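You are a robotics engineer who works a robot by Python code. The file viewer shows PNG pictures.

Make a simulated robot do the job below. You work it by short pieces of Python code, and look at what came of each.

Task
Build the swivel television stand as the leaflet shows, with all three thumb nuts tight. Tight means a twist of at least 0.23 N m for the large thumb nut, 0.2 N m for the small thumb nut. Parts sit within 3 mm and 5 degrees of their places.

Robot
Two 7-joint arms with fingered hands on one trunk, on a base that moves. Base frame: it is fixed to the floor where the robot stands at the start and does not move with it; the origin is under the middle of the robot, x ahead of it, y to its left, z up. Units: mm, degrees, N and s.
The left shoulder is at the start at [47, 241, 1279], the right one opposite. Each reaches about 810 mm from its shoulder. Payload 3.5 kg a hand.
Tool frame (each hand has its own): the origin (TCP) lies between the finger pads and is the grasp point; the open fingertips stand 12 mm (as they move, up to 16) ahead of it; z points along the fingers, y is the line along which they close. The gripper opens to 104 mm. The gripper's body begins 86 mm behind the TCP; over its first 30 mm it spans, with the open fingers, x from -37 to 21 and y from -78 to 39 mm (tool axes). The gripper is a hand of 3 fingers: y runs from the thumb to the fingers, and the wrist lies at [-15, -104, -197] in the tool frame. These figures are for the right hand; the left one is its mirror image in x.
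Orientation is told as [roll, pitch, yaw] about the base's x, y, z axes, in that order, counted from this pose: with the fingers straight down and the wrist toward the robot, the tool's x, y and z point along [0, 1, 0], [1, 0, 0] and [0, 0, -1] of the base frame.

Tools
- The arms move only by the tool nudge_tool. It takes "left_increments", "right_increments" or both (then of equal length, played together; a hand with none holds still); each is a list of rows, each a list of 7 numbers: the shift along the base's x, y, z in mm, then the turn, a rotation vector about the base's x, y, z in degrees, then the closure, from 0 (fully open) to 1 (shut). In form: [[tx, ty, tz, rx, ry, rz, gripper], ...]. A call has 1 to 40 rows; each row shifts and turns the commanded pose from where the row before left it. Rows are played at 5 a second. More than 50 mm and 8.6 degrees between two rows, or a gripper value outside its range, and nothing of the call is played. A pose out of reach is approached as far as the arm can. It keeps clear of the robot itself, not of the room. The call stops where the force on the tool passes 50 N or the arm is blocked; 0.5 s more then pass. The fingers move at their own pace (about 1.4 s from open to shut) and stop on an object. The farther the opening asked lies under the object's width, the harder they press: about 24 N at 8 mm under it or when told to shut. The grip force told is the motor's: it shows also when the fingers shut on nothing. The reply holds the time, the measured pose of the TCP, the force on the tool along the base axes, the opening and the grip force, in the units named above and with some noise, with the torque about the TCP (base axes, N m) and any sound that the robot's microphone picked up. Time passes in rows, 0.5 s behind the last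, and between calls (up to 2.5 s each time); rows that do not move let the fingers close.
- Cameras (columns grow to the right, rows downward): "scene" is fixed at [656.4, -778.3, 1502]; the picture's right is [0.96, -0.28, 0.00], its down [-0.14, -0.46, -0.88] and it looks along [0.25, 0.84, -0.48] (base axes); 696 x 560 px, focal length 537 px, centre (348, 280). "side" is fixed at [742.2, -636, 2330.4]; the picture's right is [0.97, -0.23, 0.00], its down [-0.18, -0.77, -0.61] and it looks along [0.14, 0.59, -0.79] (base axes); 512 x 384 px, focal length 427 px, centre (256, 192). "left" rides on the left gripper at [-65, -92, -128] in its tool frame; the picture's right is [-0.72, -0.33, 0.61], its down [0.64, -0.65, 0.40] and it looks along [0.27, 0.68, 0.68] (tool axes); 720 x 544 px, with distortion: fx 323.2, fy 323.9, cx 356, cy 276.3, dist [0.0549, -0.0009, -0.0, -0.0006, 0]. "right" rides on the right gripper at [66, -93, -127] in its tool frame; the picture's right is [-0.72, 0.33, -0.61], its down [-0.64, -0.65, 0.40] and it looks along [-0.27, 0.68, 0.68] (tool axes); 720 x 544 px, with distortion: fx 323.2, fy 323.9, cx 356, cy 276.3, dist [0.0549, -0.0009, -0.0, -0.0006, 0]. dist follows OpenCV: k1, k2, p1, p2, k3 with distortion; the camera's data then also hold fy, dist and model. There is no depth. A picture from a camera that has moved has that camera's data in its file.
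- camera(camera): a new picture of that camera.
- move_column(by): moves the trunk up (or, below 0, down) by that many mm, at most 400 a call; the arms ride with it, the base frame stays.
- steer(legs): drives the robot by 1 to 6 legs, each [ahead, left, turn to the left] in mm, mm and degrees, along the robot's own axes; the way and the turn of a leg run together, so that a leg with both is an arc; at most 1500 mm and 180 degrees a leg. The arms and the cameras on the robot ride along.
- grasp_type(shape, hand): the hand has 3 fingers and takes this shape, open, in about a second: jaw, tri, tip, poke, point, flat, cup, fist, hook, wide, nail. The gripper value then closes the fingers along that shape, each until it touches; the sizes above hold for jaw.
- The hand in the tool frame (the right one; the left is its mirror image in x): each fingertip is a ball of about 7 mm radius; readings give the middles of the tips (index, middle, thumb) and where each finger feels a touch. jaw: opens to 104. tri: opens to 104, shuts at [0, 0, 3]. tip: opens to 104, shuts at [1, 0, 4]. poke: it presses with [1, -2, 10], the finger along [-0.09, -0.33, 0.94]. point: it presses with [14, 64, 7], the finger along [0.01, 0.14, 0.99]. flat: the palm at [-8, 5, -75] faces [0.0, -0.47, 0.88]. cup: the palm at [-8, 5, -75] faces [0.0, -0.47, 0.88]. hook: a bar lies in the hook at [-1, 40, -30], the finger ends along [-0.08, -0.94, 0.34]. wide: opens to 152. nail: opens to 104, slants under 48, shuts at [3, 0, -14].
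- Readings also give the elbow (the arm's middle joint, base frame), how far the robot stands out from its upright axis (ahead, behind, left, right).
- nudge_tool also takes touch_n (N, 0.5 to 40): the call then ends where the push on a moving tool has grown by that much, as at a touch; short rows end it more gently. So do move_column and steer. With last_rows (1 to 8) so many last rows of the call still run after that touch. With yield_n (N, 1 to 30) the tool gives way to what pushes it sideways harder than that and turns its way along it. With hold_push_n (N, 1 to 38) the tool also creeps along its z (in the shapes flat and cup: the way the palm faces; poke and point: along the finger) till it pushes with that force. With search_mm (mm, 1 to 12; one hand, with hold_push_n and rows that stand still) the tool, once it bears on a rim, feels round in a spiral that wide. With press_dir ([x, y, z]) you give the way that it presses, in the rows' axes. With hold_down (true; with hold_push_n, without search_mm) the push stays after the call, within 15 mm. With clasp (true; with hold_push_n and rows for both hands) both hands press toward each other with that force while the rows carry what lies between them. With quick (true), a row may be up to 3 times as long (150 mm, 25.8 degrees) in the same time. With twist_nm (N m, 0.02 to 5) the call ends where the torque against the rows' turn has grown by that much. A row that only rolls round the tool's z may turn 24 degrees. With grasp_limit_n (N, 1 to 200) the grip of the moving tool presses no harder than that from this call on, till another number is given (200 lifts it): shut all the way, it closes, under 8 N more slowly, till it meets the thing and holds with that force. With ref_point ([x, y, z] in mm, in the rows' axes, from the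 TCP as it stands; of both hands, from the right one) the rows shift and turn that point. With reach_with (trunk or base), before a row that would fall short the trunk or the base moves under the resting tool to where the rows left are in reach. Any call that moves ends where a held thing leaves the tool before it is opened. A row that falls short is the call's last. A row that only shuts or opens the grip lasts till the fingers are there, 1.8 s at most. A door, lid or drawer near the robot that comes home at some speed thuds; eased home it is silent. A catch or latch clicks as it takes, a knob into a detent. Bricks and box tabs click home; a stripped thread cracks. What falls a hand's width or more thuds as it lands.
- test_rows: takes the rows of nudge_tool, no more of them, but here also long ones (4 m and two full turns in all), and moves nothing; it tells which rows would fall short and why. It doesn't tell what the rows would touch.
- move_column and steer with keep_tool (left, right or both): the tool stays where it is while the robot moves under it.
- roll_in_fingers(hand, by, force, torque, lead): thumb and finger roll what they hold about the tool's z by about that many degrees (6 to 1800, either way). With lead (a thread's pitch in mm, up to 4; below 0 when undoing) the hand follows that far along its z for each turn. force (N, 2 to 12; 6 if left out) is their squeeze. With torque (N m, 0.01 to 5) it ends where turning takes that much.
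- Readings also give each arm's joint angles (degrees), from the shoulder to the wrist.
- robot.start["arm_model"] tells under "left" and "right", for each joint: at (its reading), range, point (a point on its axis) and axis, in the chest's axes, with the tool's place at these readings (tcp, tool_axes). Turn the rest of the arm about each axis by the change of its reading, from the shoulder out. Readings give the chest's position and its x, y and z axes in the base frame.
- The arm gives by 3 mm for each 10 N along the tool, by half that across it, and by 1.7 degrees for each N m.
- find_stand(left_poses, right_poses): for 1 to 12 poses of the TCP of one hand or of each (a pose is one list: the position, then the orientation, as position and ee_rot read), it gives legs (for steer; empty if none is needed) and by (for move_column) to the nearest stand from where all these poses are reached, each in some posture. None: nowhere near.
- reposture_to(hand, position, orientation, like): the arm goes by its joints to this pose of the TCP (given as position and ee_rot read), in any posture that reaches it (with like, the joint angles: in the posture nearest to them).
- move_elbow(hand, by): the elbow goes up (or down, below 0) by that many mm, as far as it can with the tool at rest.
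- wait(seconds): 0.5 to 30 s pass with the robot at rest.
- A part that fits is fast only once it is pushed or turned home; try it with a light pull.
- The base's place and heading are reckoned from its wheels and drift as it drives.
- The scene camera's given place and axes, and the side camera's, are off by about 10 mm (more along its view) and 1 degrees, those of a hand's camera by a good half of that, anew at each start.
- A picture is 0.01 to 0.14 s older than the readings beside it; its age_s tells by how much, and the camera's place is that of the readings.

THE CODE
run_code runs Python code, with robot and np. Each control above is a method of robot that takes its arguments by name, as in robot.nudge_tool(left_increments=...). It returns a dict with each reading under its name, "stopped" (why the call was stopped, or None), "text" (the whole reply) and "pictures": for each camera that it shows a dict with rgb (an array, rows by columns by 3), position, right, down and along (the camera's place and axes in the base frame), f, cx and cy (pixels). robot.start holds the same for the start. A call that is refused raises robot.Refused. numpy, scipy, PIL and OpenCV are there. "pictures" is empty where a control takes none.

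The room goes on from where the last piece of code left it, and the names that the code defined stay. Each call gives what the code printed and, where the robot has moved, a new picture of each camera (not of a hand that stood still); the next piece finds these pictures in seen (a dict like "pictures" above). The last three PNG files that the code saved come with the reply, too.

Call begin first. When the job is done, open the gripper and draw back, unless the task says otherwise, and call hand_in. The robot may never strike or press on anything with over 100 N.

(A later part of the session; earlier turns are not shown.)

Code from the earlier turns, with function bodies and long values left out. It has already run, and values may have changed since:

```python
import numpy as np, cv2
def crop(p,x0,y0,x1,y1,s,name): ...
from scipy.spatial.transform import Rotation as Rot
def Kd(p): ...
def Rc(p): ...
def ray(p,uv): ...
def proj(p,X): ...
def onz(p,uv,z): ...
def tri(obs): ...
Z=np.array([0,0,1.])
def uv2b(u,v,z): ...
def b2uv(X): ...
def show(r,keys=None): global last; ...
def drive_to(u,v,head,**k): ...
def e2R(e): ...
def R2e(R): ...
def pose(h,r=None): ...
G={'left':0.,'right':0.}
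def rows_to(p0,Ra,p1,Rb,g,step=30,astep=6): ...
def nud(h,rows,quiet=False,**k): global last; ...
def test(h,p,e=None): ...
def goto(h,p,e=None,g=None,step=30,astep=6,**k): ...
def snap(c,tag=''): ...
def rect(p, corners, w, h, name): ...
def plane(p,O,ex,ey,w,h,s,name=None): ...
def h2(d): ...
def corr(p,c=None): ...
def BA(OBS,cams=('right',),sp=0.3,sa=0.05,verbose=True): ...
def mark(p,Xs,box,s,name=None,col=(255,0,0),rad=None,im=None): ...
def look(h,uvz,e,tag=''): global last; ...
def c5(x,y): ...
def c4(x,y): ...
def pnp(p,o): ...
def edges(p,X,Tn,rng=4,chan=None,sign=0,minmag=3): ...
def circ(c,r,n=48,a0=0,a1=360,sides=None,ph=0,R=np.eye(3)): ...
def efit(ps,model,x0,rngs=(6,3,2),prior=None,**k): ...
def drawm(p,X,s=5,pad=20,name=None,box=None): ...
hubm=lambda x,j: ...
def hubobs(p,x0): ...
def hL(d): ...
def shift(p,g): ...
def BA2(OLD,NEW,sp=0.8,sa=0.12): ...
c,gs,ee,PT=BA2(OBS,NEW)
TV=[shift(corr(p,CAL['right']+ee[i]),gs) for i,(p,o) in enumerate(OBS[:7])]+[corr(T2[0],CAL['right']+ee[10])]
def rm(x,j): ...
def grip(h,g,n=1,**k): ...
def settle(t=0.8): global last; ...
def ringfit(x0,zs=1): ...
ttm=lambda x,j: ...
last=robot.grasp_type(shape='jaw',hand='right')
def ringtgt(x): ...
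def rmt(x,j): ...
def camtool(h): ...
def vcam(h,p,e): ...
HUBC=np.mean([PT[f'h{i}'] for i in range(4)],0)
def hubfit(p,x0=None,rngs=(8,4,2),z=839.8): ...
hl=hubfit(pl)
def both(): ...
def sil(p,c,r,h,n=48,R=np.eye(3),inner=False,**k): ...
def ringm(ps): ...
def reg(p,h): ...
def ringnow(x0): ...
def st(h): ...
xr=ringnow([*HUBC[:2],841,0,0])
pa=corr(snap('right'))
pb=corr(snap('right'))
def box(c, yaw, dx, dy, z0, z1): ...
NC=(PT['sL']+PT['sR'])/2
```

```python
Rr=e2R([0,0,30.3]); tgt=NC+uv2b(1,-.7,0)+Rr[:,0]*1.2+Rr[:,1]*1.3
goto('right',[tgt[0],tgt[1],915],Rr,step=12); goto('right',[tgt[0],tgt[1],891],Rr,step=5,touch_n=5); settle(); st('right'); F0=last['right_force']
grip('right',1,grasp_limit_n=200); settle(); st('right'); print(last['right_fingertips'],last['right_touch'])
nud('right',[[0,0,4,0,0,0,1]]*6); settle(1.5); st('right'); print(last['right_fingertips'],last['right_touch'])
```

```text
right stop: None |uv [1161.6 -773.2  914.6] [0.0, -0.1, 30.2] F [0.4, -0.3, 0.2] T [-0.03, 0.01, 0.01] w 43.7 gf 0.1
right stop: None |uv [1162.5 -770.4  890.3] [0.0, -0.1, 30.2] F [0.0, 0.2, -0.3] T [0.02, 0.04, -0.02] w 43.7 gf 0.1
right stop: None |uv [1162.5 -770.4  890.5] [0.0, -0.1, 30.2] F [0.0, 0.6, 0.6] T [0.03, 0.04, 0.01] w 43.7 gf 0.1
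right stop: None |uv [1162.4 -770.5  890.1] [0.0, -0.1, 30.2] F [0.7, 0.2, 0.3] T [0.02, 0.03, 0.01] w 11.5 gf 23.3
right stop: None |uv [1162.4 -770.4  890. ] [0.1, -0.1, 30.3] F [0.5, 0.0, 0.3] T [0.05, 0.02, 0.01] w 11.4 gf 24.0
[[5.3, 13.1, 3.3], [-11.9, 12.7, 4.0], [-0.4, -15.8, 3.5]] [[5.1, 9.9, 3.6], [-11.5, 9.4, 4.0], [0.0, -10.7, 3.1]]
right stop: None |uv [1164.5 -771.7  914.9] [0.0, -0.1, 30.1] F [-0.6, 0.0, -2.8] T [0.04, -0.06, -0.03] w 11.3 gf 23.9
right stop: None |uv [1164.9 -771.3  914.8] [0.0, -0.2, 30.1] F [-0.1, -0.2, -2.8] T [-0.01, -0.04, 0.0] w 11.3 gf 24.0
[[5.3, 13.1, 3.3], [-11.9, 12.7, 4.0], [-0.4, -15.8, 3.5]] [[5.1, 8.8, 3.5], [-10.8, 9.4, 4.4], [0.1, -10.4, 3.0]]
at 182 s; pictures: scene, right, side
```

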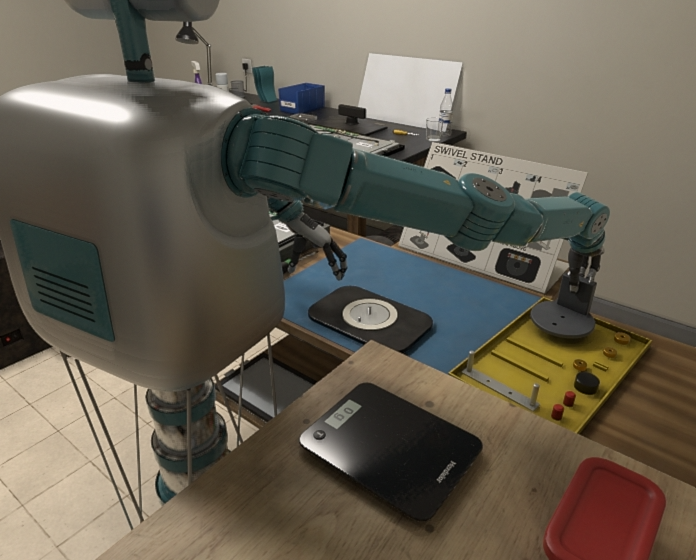

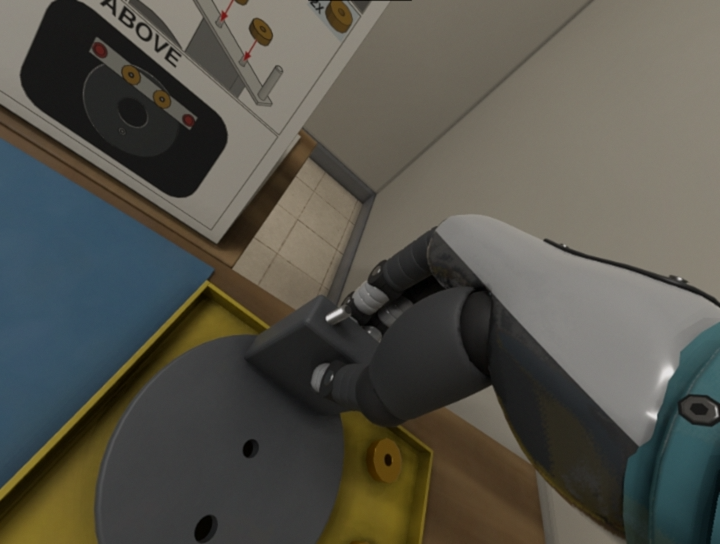

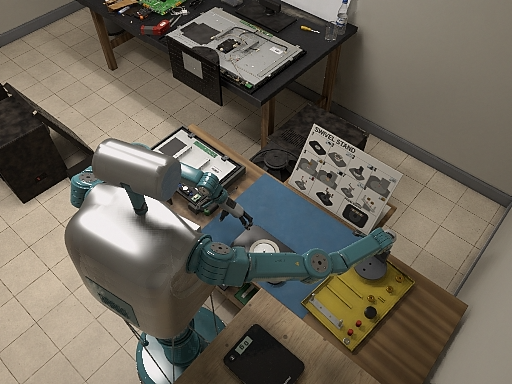

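```python
nud('right',[[0,0,10,0,0,0,1]]*4)
BY=36.9; Rr=e2R([0,0,BY]); TT=np.array([-1.2,-47.5,55.5]); tgt=HUBC-Rr@TT
goto('right',uv2b(1030,-600,960),[0,0,34],step=15); goto('right',[tgt[0],tgt[1],950],Rr,step=15); settle(1.2); print(last['right_joint angles'])
def ttR(x): return Rot.from_rotvec([x[3],x[4],0],degrees=True).as_matrix()@Rot.from_euler('z',x[5],degrees=True).as_matrix()
def ttm(ps):
    def m(x,j):
        Rm=ttR(x); a,b=sil(ps[j],x[:3]-Rm[:,2]*.8,64.8,6.4,50,Rm,a0=50,a1=310); Xs=[a];Ts=[b]
        if ps[j]['cam']=='right':
            for c,r in ((x[:3],4.4),(x[:3]-Rm[:,0]*36,4.9)):
                a,b=circ(c,r,16,R=Rm); Xs.append(a);Ts.append(b)
        return np.concatenate(Xs),np.concatenate(Ts)
    return m
pr=corr(snap('right')); pl=corr(snap('left')); tp,tR=pose('right')
x0=np.array([*(tp+tR@TT),0,0,BY]); ps=[pr,pl]
for j,nm in enumerate('ab'): drawm(ps[j],ttm(ps)(x0,j)[0],s=3+2*j,name=nm+'.png')
```

```text
right stop: None |uv [1164.3 -771.8  955.6] [0.0, -0.2, 30.1] F [-0.1, -0.3, -3.0] T [0.04, -0.03, -0.02] w 11.3 gf 23.7
right stop: None |uv [1029.6 -599.1  960.6] [0.1, 0.4, 34.4] F [-0.1, -0.8, -1.9] T [0.04, -0.03, 0.0] w 11.3 gf 24.0
right stop: None |uv [ 938.  -421.9  949. ] [-0.3, -0.1, 36.7] F [0.9, -1.3, -3.2] T [0.05, -0.02, 0.0] w 11.3 gf 24.3
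[44.0, 55.4, -63.9, 131.5, 22.5, -86.5, 77.9]
at 191 s; pictures: scene, right, side, a.png, b.png
```

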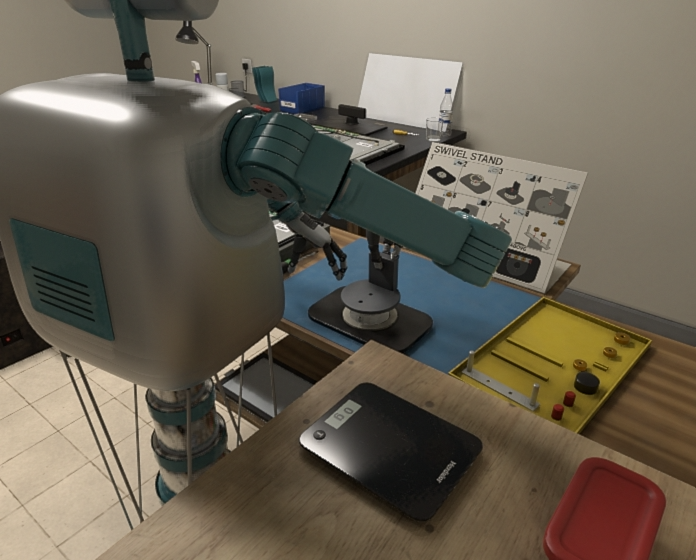

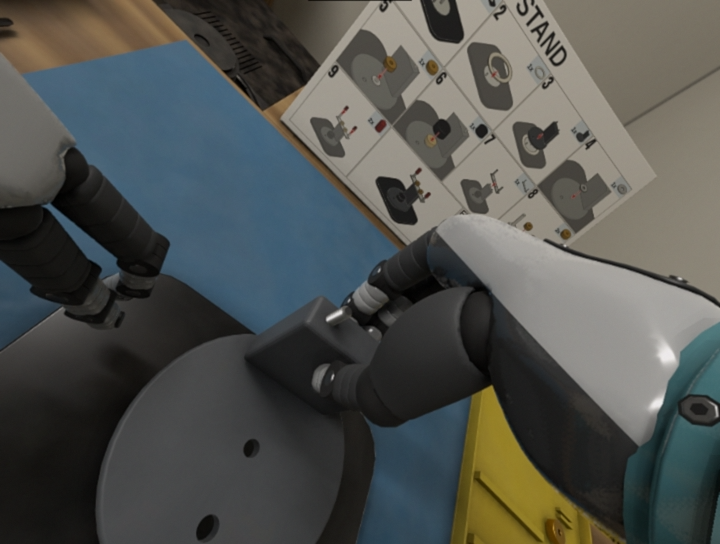

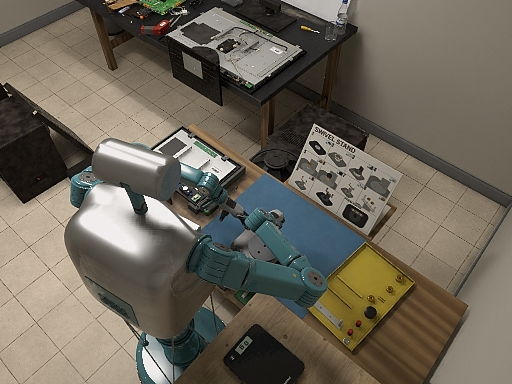

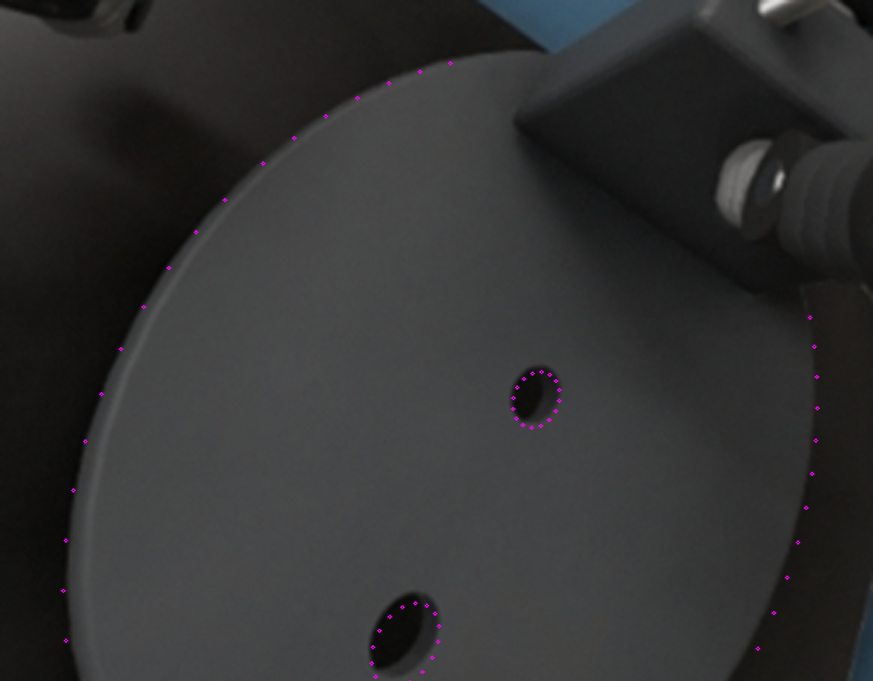

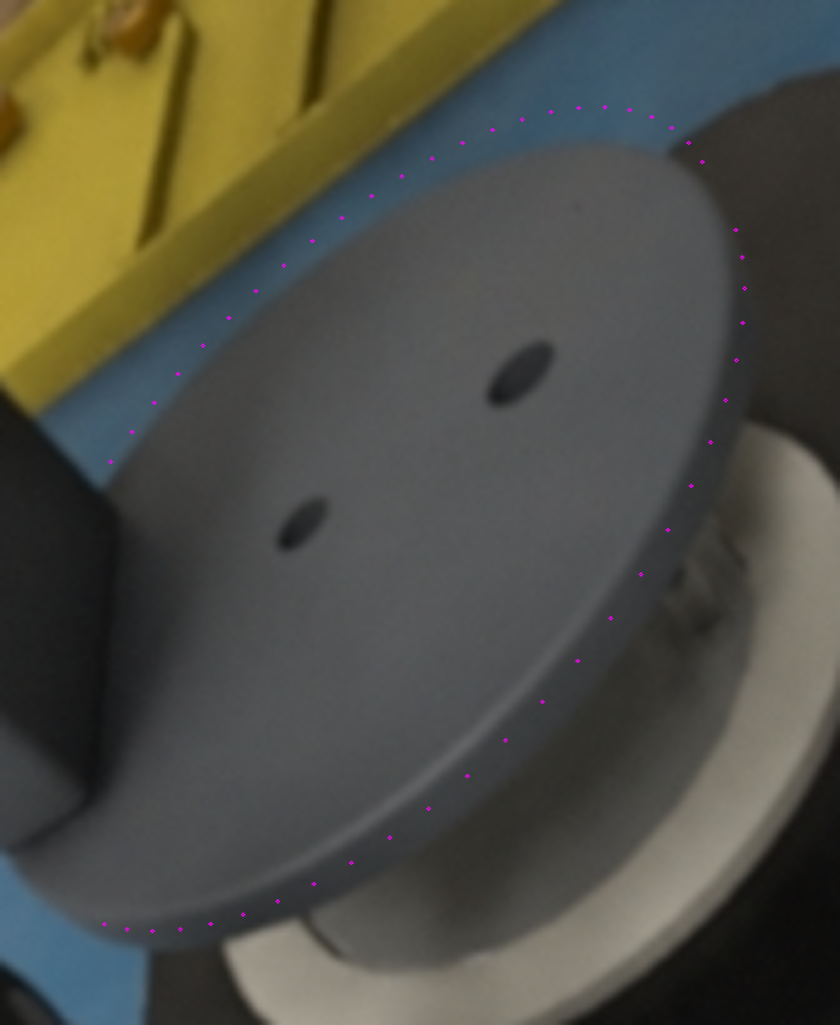

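```python
def ttm(ps,rim=True):
    def m(x,j):
        Rm=ttR(x); Xs=[];Ts=[]
        if rim: a,b=sil(ps[j],x[:3]-Rm[:,2]*.6,64.6,6.6,50,Rm,a0=50,a1=310); Xs=[a];Ts=[b]
        for c,r in ((x[:3],4.5),(x[:3]-Rm[:,0]*36,5.0)):
            a,b=circ(c,r,16,R=Rm); Xs.append(a);Ts.append(b)
        return np.concatenate(Xs),np.concatenate(Ts)
    return m
def ttnow(x0,draw=True,rng=(8,5,3,2)):
    pr=corr(snap('right')); pl=reg(corr(snap('left')),hl[0]); tp,tR=pose('right'); out=[]
    for ps,nm in (([pr],'a'),([pl],'b')):
        x,e,n=efit(ps,ttm(ps),x0,rngs=rng,chan=(.33,.33,.33),minmag=1.5,prior=[20,20,10,1,1,2])
        print(ps[0]['cam'],'tt-hub uv',b2uv(x[:3]-HUBC),'tilt,yaw',x[3:],e,n,'tool',tR.T@(x[:3]-tp)); out.append(x)
        if draw: drawm(ps[0],ttm(ps)(x,0)[0],s=4 if nm=='a' else 5,name=nm+'.png')
    return out
o=ttnow(x0)
```

```text
right tt-hub uv [ 1.67 -0.27 53.05] tilt,yaw [ 1.13 -0.06 36.72] 0.14 [59] tool [ -0.83 -46.58  56.41]
left tt-hub uv [ 0.59  2.04 52.44] tilt,yaw [ 1.15 -1.35 37.83] 0.24 [70] tool [  1.49 -47.64  57.  ]
at 191 s; pictures: a.png, b.png
```

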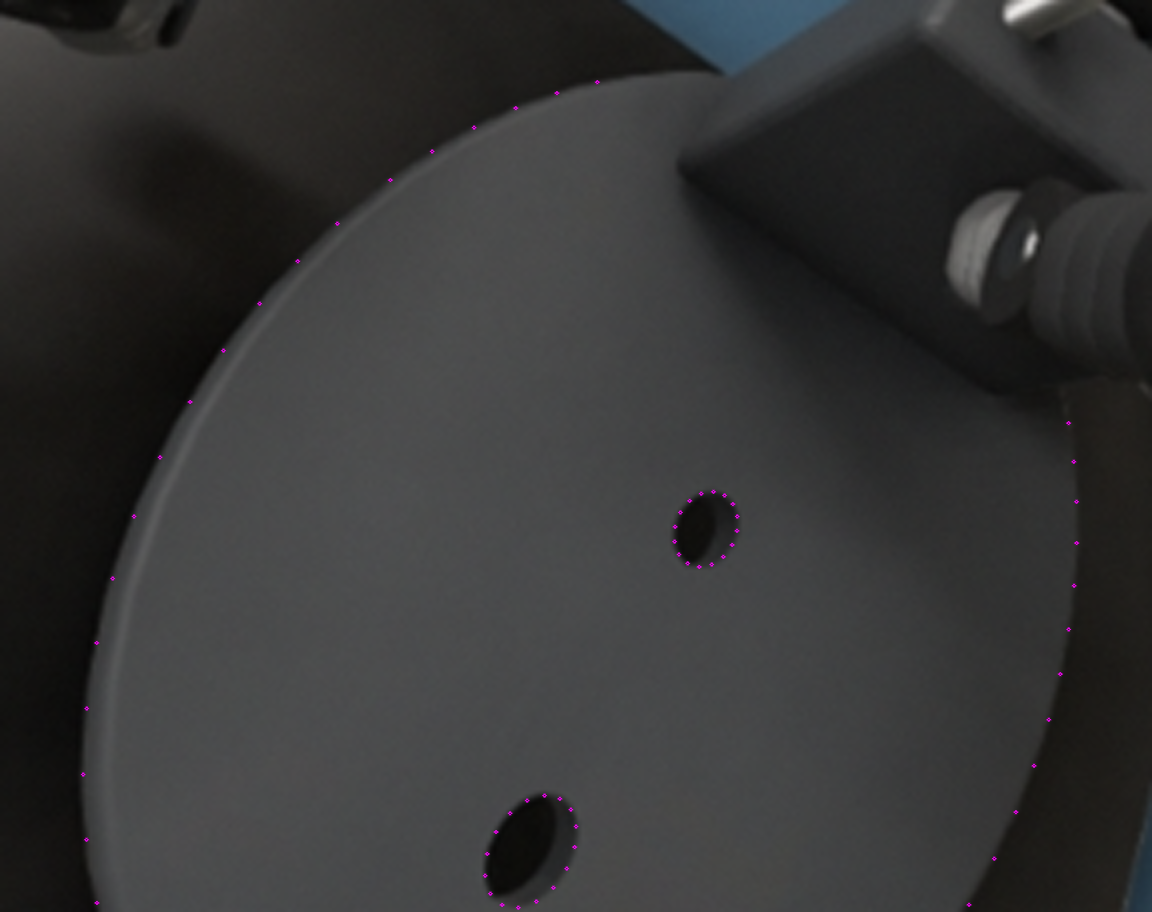

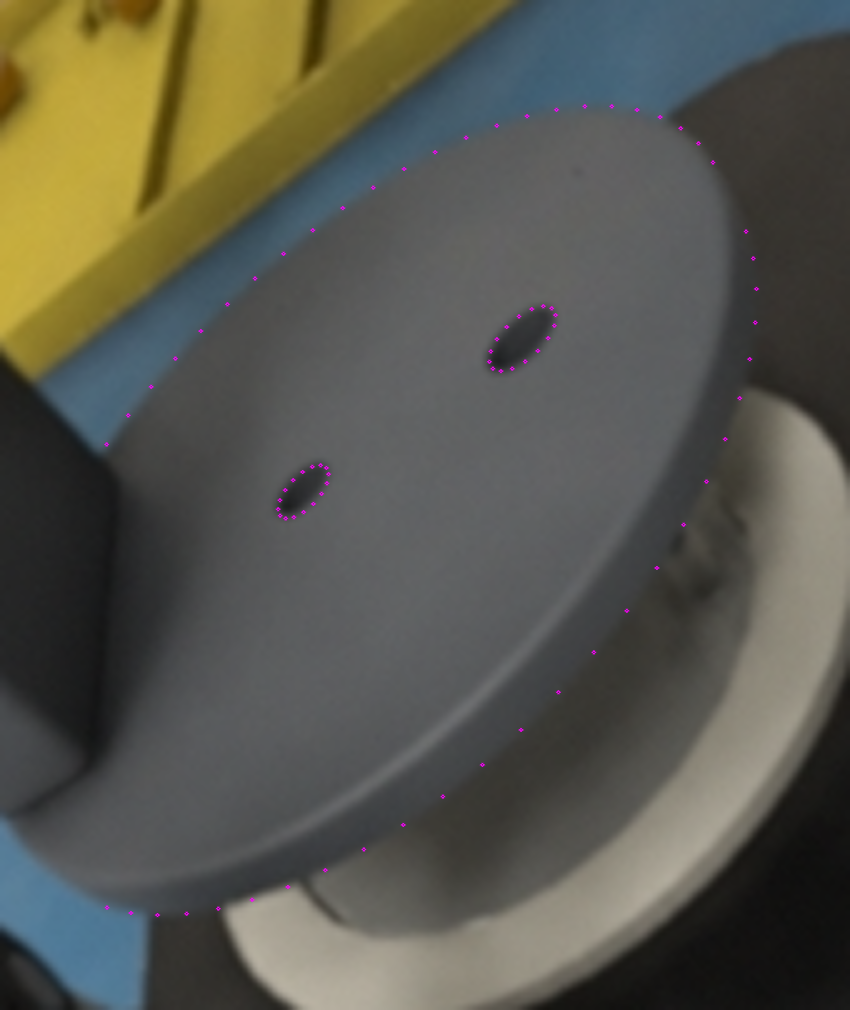

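```python
def mv(h,d,rv=(0,0,0),about=None,n=None,step=4,**k):
    """relative move: shift d (base), rotation vector about a base point"""
    tp,tR=pose(h); d=np.array(d,float); rv=np.array(rv,float)
    if about is not None: d=d+(Rot.from_rotvec(rv,degrees=True).as_matrix()-np.eye(3))@(tp-about)
    n=n or int(max(1,np.ceil(np.linalg.norm(d)/step),np.ceil(np.linalg.norm(rv)/3)))
    return nud(h,[[*(d/n),*(rv/n),G[h]]]*n,**k)
mv('right',uv2b(-1,-1,-22),(-1.1,.7,0),about=o[0][:3],step=3,touch_n=4); settle(1)
o=ttnow(np.array([*HUBC[:2],870.5,0,0,BY]))
p=corr(snap('right')); mark(p,[],(190,420,290,544),8,'c.png');
```

```text
right stop: None |uv [ 938.5 -422.   925.6] [-0.7, 1.3, 36.7] F [0.0, 1.0, -2.6] T [0.05, -0.03, -0.02] w 10.9 gf 24.0
right tt-hub uv [ 0.3  -3.41 31.84] tilt,yaw [ 1.11  0.92 34.1 ] 0.12 [52] tool [ -3.57 -46.62  55.12]
left tt-hub uv [ 0.05 -0.04 31.19] tilt,yaw [ 0.81 -0.73 40.  ] 0.27 [81] tool [ -0.19 -46.81  55.74]
at 194 s; pictures: scene, right, side, a.png, b.png, c.png
```

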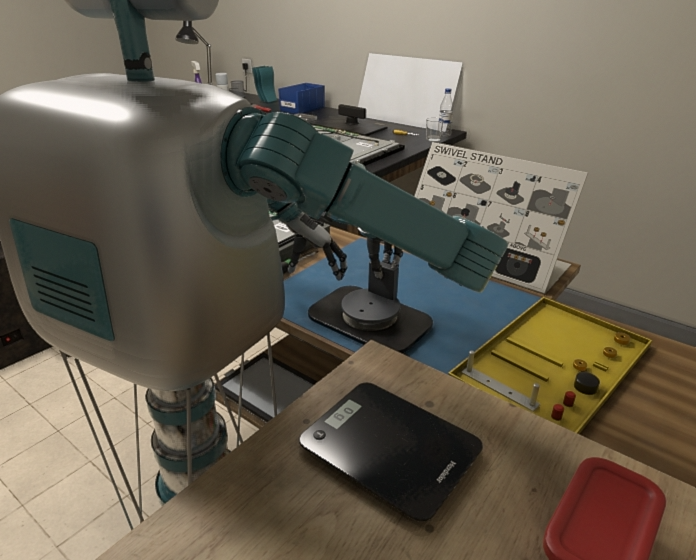

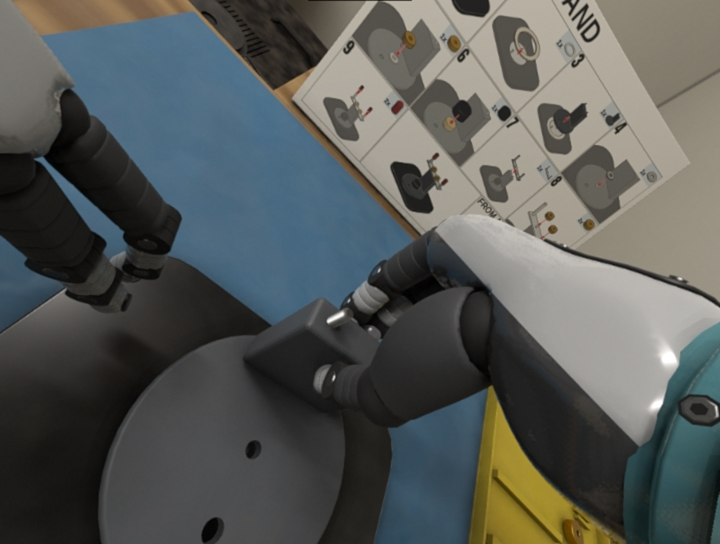

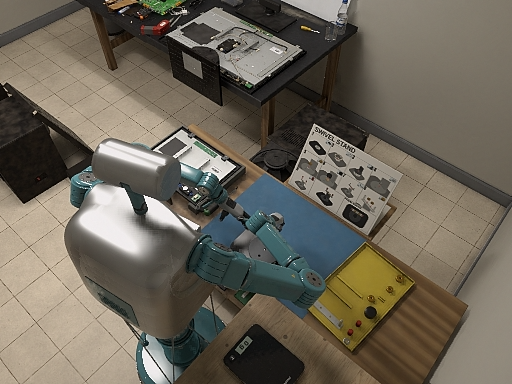

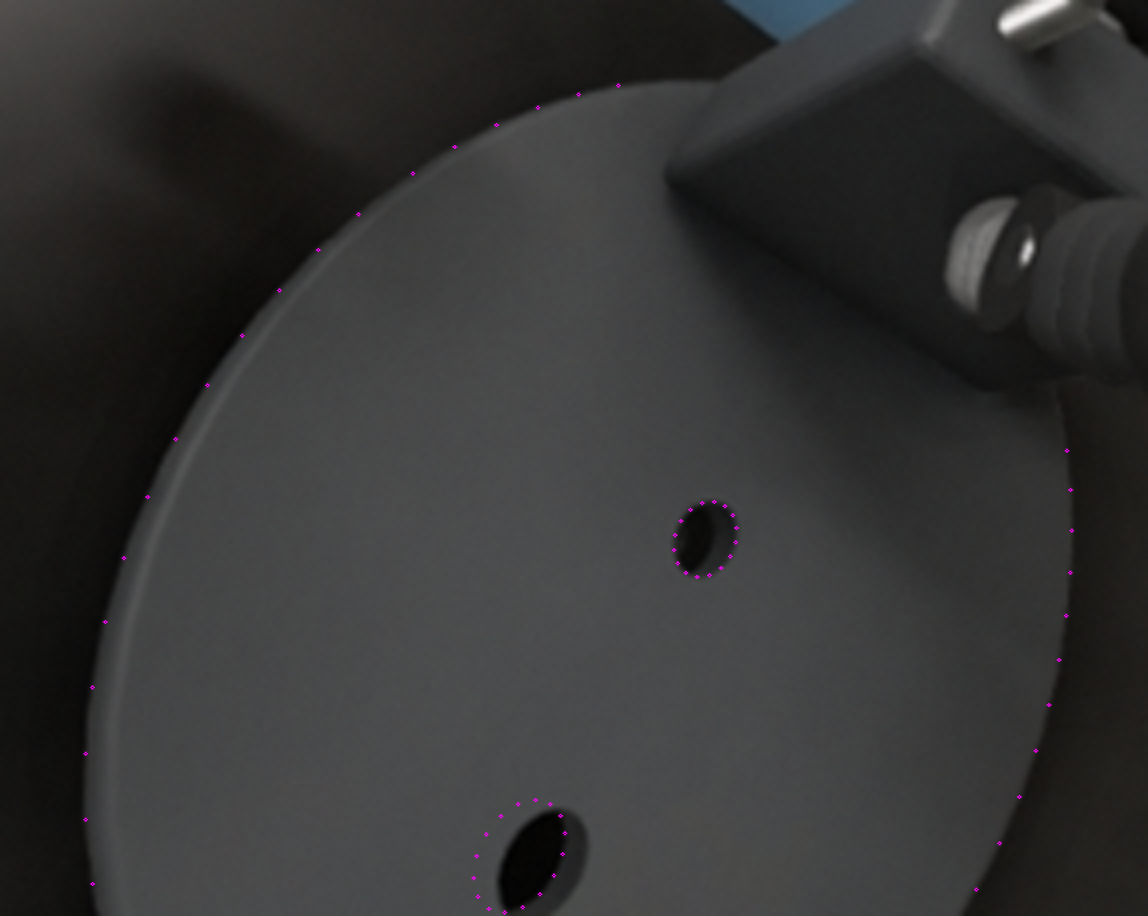

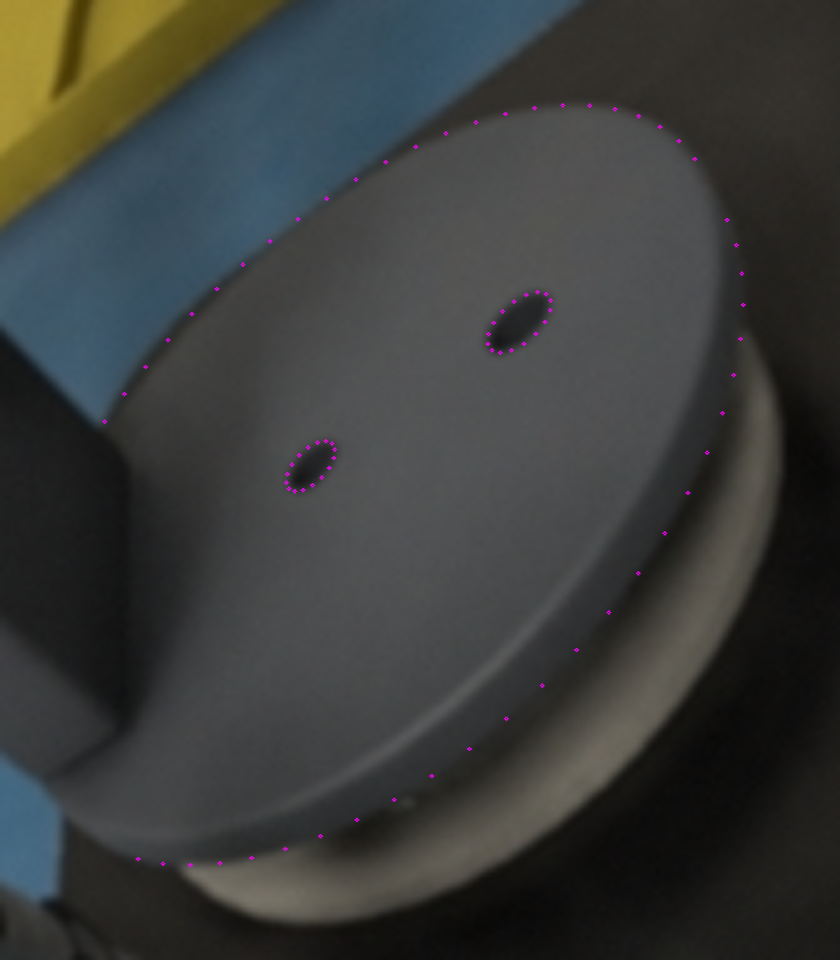

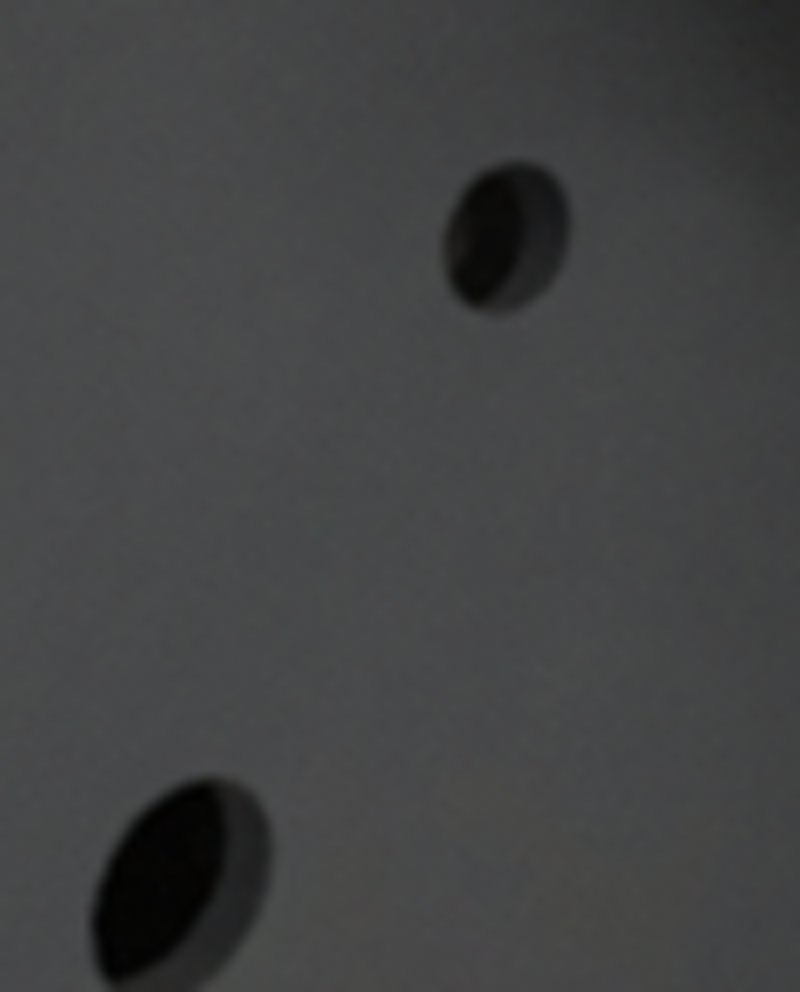

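```python
def bright(p,Xs,box,s,name,gain=3,col=(255,0,255)):
    q=dict(p); q['rgb']=np.clip(p['rgb'].astype(float)*gain,0,255).astype(np.uint8); return mark(q,Xs,box,s,name,col=col)
o=ttnow(np.array([*(o[0][:3]),1,0,39.5]),draw=False,rng=(4,3,2))
mv('right',uv2b(0,.8,-2),(-.6,0,-2.7),about=o[0][:3],n=3); settle(1)
o=ttnow(np.array([*HUBC[:2],869,0,0,BY]),draw=False,rng=(6,4,3,2))
o=ttnow(np.array([*o[0][:3],0,0,BY]),draw=False,rng=(4,3,2))
p=corr(snap('right')); bright(p,circ(PT['stud'],3.5,16)[0],(225,425,285,475),14,'c.png');
```

```text
right tt-hub uv [ 0.4  -3.39 31.76] tilt,yaw [ 1.03  0.88 39.32] 0.13 [58] tool [ -3.56 -46.52  55.2 ]
left tt-hub uv [ 0.03  0.14 31.31] tilt,yaw [ 0.86 -0.74 40.05] 0.25 [81] tool [ -0.02 -46.83  55.62]
right stop: None |uv [ 938.4 -423.   922.9] [-1.1, 1.7, 34.2] F [0.8, 0.0, -3.1] T [0.04, -0.06, 0.01] w 11.0 gf 24.2
right tt-hub uv [-1.6  -0.04 30.1 ] tilt,yaw [-0.05  0.41 34.86] 0.13 [59] tool [ -0.62 -48.11  54.71]
left tt-hub uv [-0.33  2.11 28.33] tilt,yaw [-0.4  -0.35 35.76] 0.15 [78] tool [  1.6  -46.85  56.4 ]
right tt-hub uv [-1.6  -0.04 30.11] tilt,yaw [-0.06  0.41 34.86] 0.14 [59] tool [ -0.62 -48.1   54.7 ]
left tt-hub uv [ 1.25  3.14 34.01] tilt,yaw [ 2.34 -0.48 36.95] 0.37 [60] tool [  2.57 -45.47  50.65]
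at 196 s; pictures: scene, side, c.png
```

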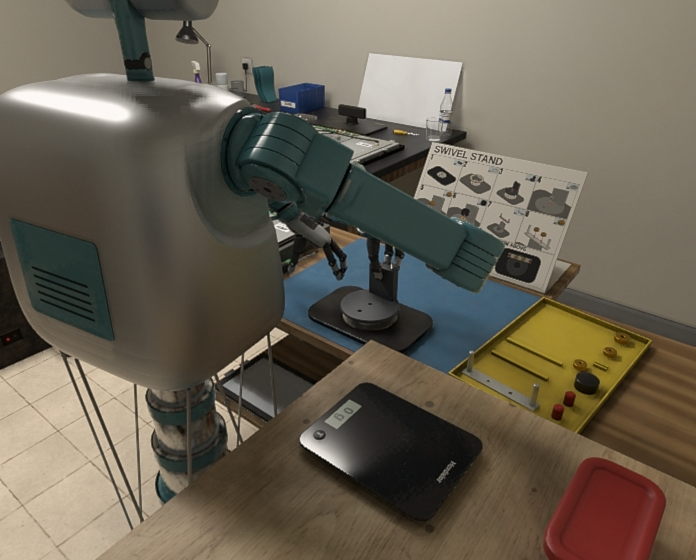

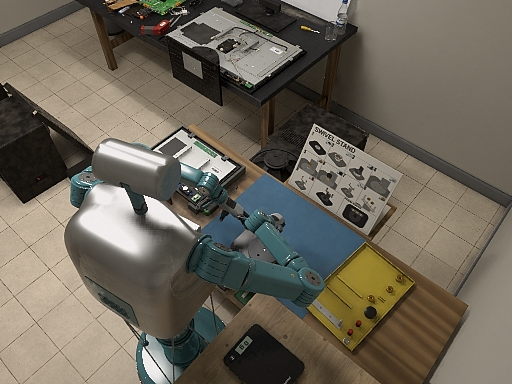

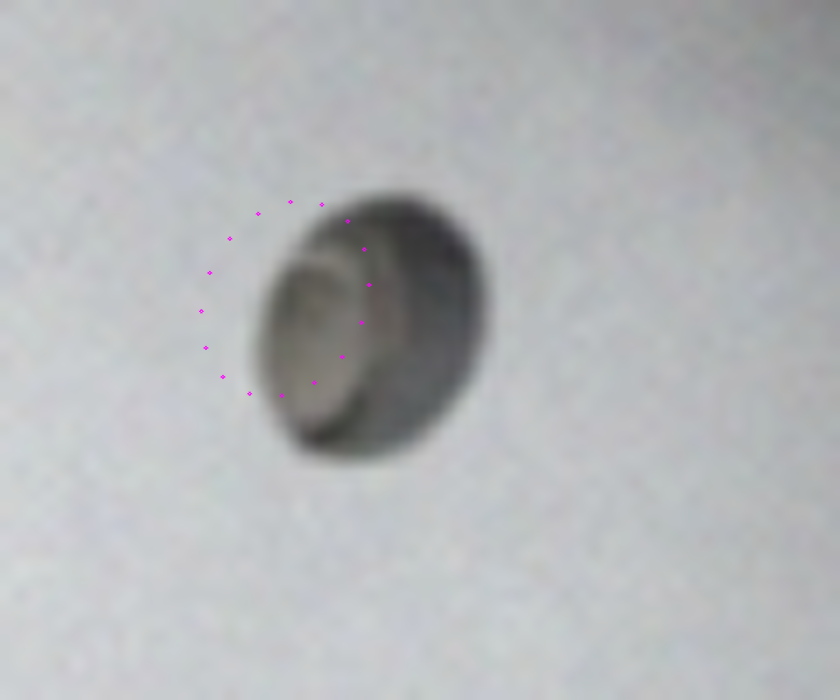

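```python
mv('right',(0,0,0),(0,0,1.0),about=o[0][:3],n=1)
r=nud('right',[[0,0,-1,0,0,0,1]]*26,touch_n=4.5); settle(1); st('right')
tp,tR=pose('right'); o=ttnow(np.array([*(tp+tR@[-.6,-47.5,55]),0,0,BY]),draw=False,rng=(6,4,3,2))
p=corr(snap('right')); bright(p,circ(PT['stud'],3.5,16)[0],(180,415,300,544),7,'c.png',gain=2);
```

```text
right stop: None |uv [ 938.5 -423.2  923.2] [-1.2, 1.6, 35.2] F [0.4, 0.7, -2.1] T [0.02, 0.0, -0.01] w 11.0 gf 24.1
right stop: stopped in row 20 (right hand): the force on the tool changed by as much as was asked; the |uv [ 937.8 -422.6  907.8] [-1.3, 1.7, 35.2] F [-0.5, -0.4, -2.5] T [0.03, -0.04, 0.0] w 11.3 gf 24.2
right stop: None |uv [ 937.8 -422.6  907.8] [-1.3, 1.7, 35.2] F [-0.4, -0.1, -2.3] T [0.03, -0.01, 0.0] w 11.3 gf 24.6
right tt-hub uv [ 0.75  0.6  12.38] tilt,yaw [ 0.    0.27 35.82] 0.17 [57] tool [  0.54 -45.17  57.02]
left tt-hub uv [ 1.26 -0.07 13.7 ] tilt,yaw [ 1.92  1.43 29.69] 0.31 [81] tool [ -0.15 -44.7   55.7 ]
at 202 s; pictures: scene, right, side, c.png
```

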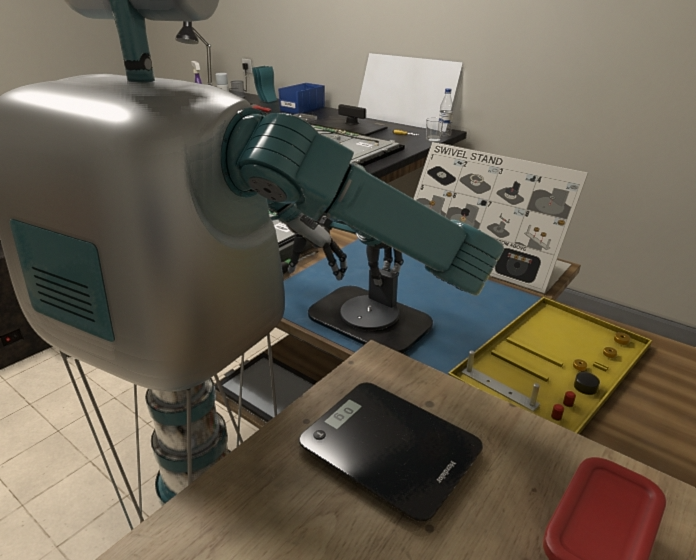

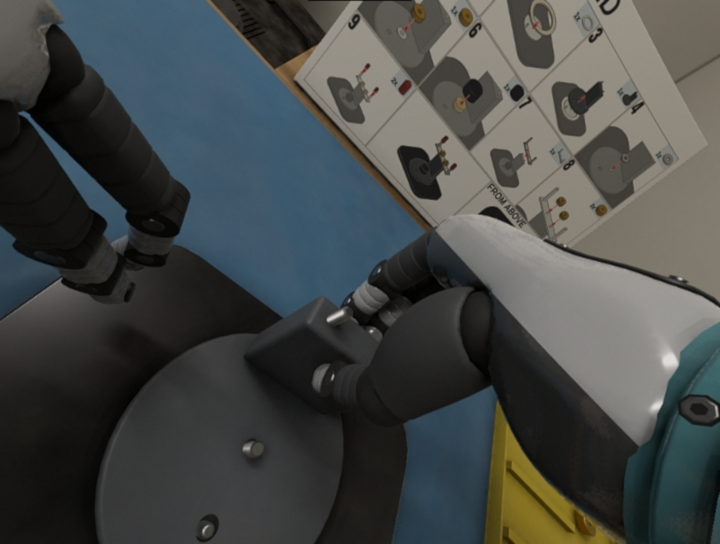

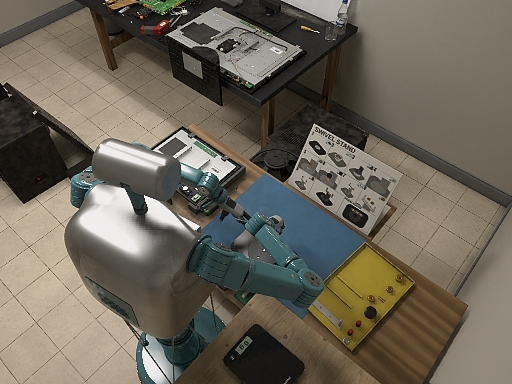

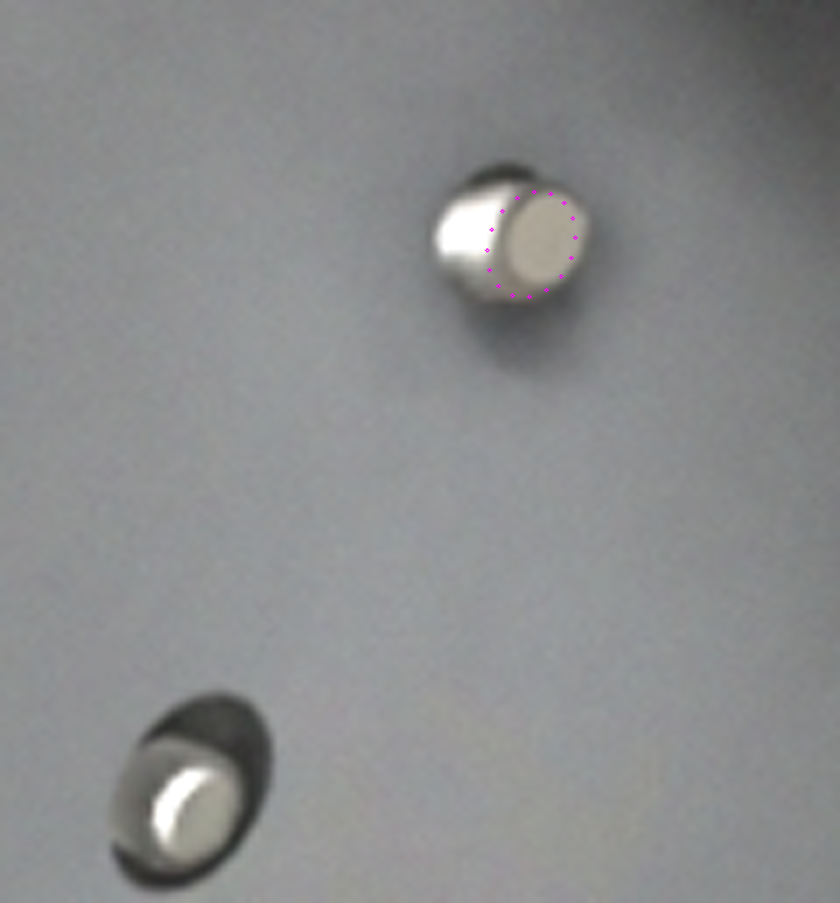

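```python
for i in range(3):
    nud('right',[[0,0,-1,0,0,0,1]]+[[0,0,0,0,0,0,1]]*4)
    if last['right_force'][2]>4: break
nud('right',[[0,0,1,0,0,0,1]]+[[0,0,0,0,0,0,1]]*3)
grip('right',.6); nud('right',[[0,0,10,0,0,0,.6]]*6)
goto('right',uv2b(900,-480,960),[0,0,20]); settle(1)
o=ttnow(np.array([*HUBC[:2],851,0,0,BY]),rng=(6,4,3,2))
```

```text
right stop: None |uv [ 937.8 -422.5  907.5] [-1.3, 1.6, 35.2] F [-0.6, -0.2, 2.8] T [0.03, -0.06, -0.02] w 11.3 gf 24.1
right stop: None |uv [ 937.8 -422.5  907.4] [-1.3, 1.6, 35.2] F [0.3, -0.3, 2.8] T [0.06, -0.05, -0.04] w 11.3 gf 24.2
right stop: None |uv [ 937.8 -422.4  907.3] [-1.2, 1.6, 35.2] F [-0.5, -0.7, 4.0] T [0.01, -0.01, -0.03] w 11.3 gf 23.5
right stop: None |uv [ 937.7 -422.4  907.4] [-1.3, 1.6, 35.2] F [0.5, -0.6, 3.4] T [0.05, -0.03, -0.01] w 11.3 gf 24.0
right stop: None |uv [ 937.5 -422.5  907.7] [-1.3, 1.7, 35.2] F [-0.3, -0.5, -0.6] T [-0.02, 0.04, 0.02] w 40.4 gf 0.1
right stop: None |uv [ 938.4 -421.7  963.7] [-1.3, 1.7, 35.2] F [-1.0, -0.1, 0.5] T [0.0, 0.04, 0.03] w 41.0 gf 0.2
right stop: None |uv [ 899.4 -479.9  962.6] [0.3, -0.1, 19.9] F [0.3, -0.4, -0.1] T [-0.02, 0.0, -0.01] w 41.0 gf 0.0
right tt-hub uv [-0.01 -0.17 12.04] tilt,yaw [-0.09  0.16 35.74] 0.14 [82] tool [ 52.39 -24.29 109.49]
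left tt-hub uv [-0.23  2.26 11.4 ] tilt,yaw [-0.15 -0.72 36.98] 0.1 [82] tool [ 54.67 -25.17 110.13]
at 212 s; pictures: scene, right, side, a.png, b.png
```

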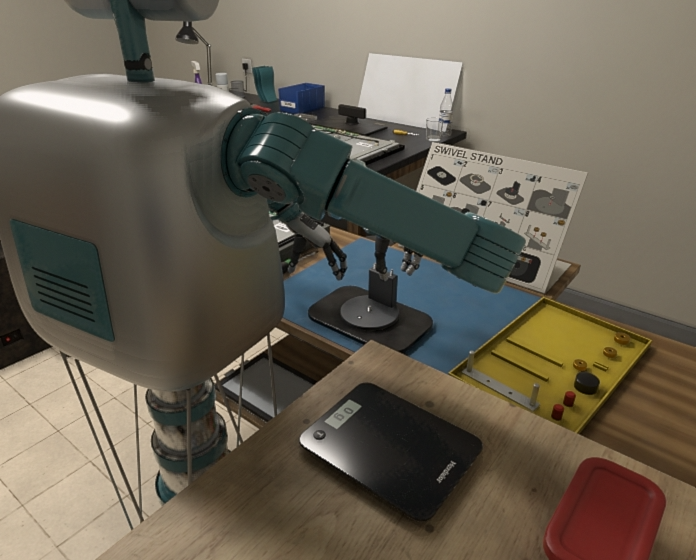

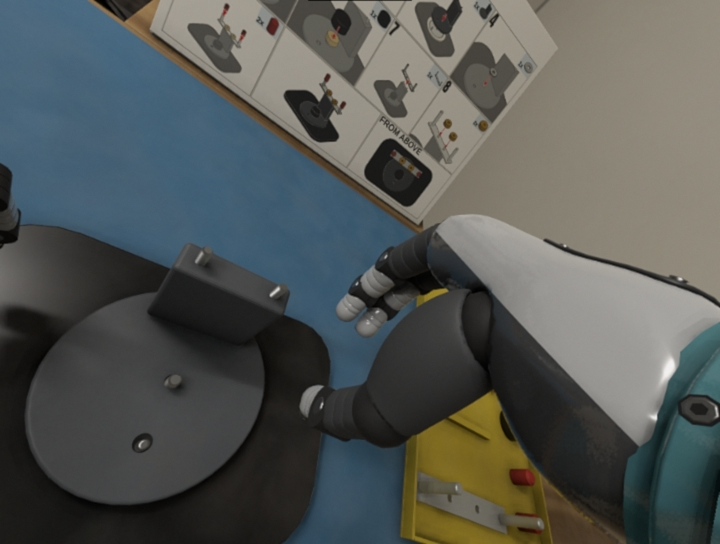

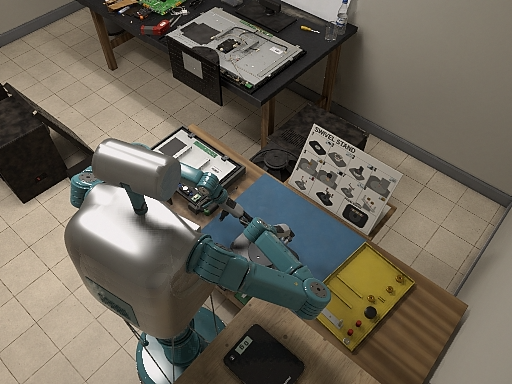

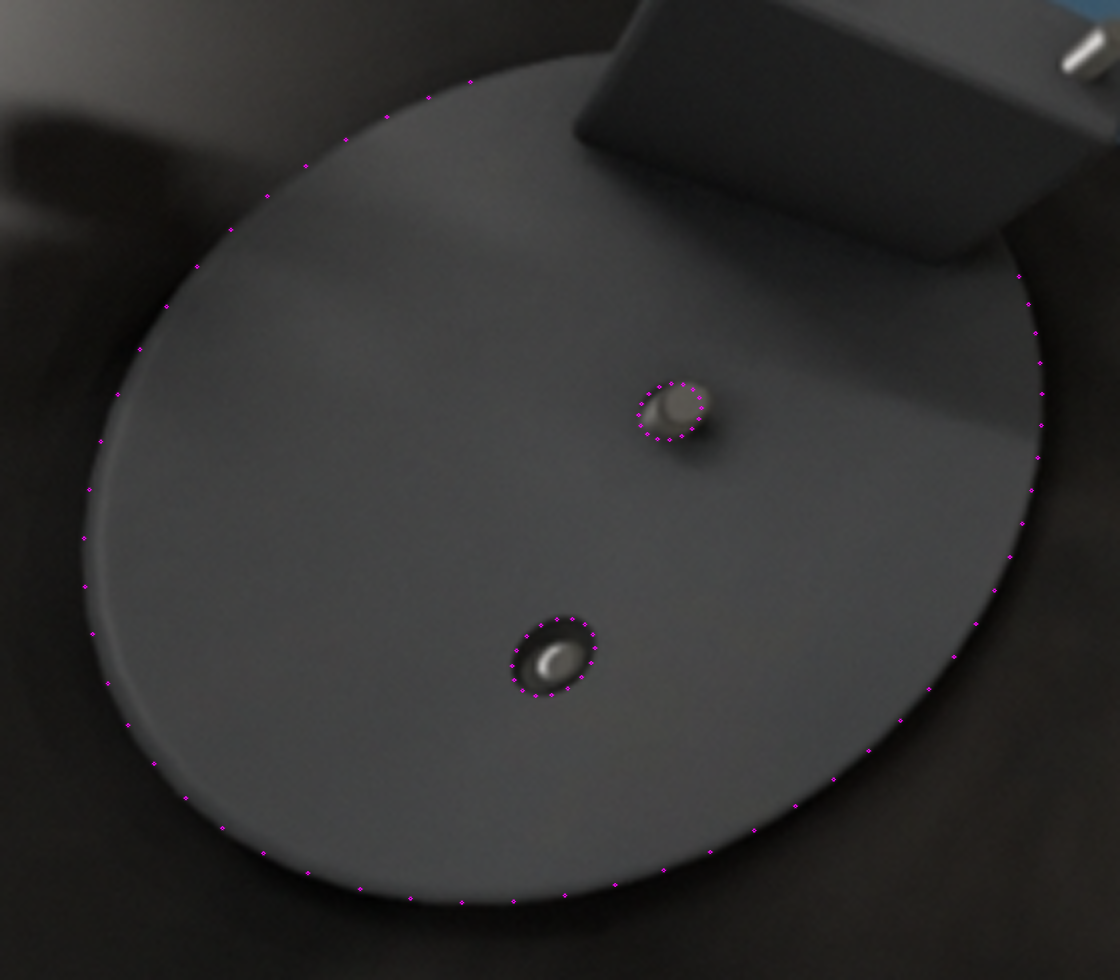

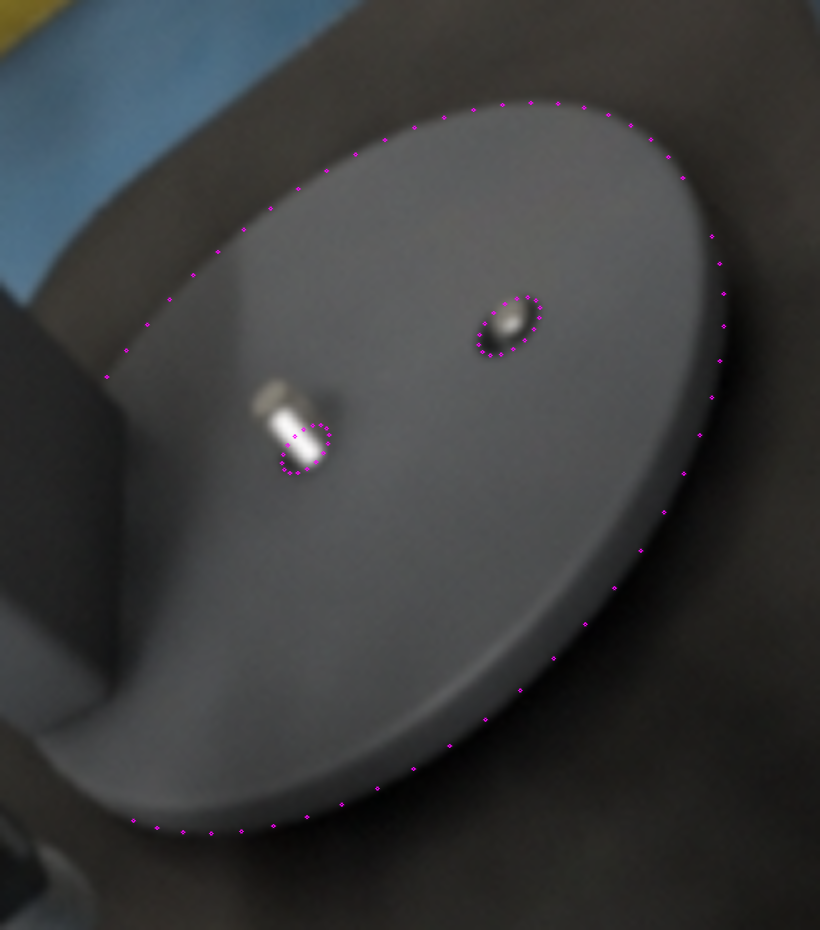

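```python
TTP=o[0]
goto('right',uv2b(900,-600,1000),[0,0,0]); goto('right',uv2b(840,-830,960),[0,0,-59.2])
last=robot.grasp_type(shape='nail',hand='right'); G['right']=0
for g in (.5,.6,.7,.75,.8,.9,1,.7):
    r=grip('right',g,quiet=True,grasp_limit_n=5); print(g,r['right_grip_width'],r['right_fingertips'])
goto('right',uv2b(822,-866,880),[0,0,-59.2],step=15); settle(1); print(last['right_joint angles'],b2uv(last['right_elbow']))
p=corr(snap('right')); sp=snap('scene'); mark(sp,[],(480,280,640,440),6,'a.png')
wm=lambda x,j:(np.r_[circ(x[:3],x[3],32)[0],circ(x[:3],x[4],16)[0]],np.r_[circ(x[:3],x[3],32)[1],circ(x[:3],x[4],16)[1]])
xw,e,n=efit([TV[1],TV[3],TV[4]],wm,[*PT['w'],11,4.3],rngs=(3,2,2),chan=(-.5,-.5,1),minmag=2); print(b2uv(xw[:3]),xw[3:],e,n)
drawm(p,wm(xw,0)[0],s=6,pad=60,name='b.png');
```

```text
right stop: None |uv [ 901.8 -599.3 1000.7] [0.2, -0.4, 0.1] F [0.3, -0.5, -0.1] T [0.0, 0.01, -0.01] w 41.0 gf 0.1
right stop: None |uv [ 840.1 -831.5  959.2] [-0.2, 0.3, -59.6] F [-0.5, 0.3, 0.2] T [0.0, 0.0, 0.0] w 41.0 gf 0.0
0.5 53.6 [[1.3, 30.1, -11.0], [-9.2, -2.5, -49.3], [0.3, -33.6, -9.6]]
0.6 42.9 [[0.7, 28.9, -14.1], [-8.9, -3.1, -47.1], [0.3, -29.4, -15.1]]
0.7 31.9 [[1.2, 22.8, -13.6], [-9.2, -4.4, -46.9], [2.6, -24.5, -15.0]]
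0.75 26.2 [[1.5, 20.1, -13.3], [-9.2, -4.4, -46.9], [0.9, -21.0, -15.1]]
0.8 20.7 [[1.9, 17.1, -14.2], [-9.2, -4.4, -46.9], [1.9, -17.5, -15.4]]
0.9 11.9 [[3.5, 12.9, -13.3], [-9.5, -3.7, -47.9], [2.6, -13.6, -15.4]]
1 0.2 [[4.4, 4.2, -12.6], [-8.4, -4.4, -46.4], [1.9, -7.3, -14.4]]
0.7 31.1 [[1.9, 23.0, -13.3], [-9.2, -2.7, -47.0], [2.2, -22.2, -14.9]]
right stop: None |uv [ 820.8 -864.3  880.2] [0.1, 0.5, -58.9] F [0.0, 0.5, 0.3] T [0.0, -0.02, 0.01] w 31.2 gf 0.0
[25.4, 97.5, -71.6, 103.8, 47.4, -63.0, 140.1] [ 643.44 -796.28 1295.3 ]
[ 819.92 -866.98  827.29] [12.39  3.77] 0.14 [48, 48, 48]
at 229 s; pictures: scene, right, side, a.png, b.png
```

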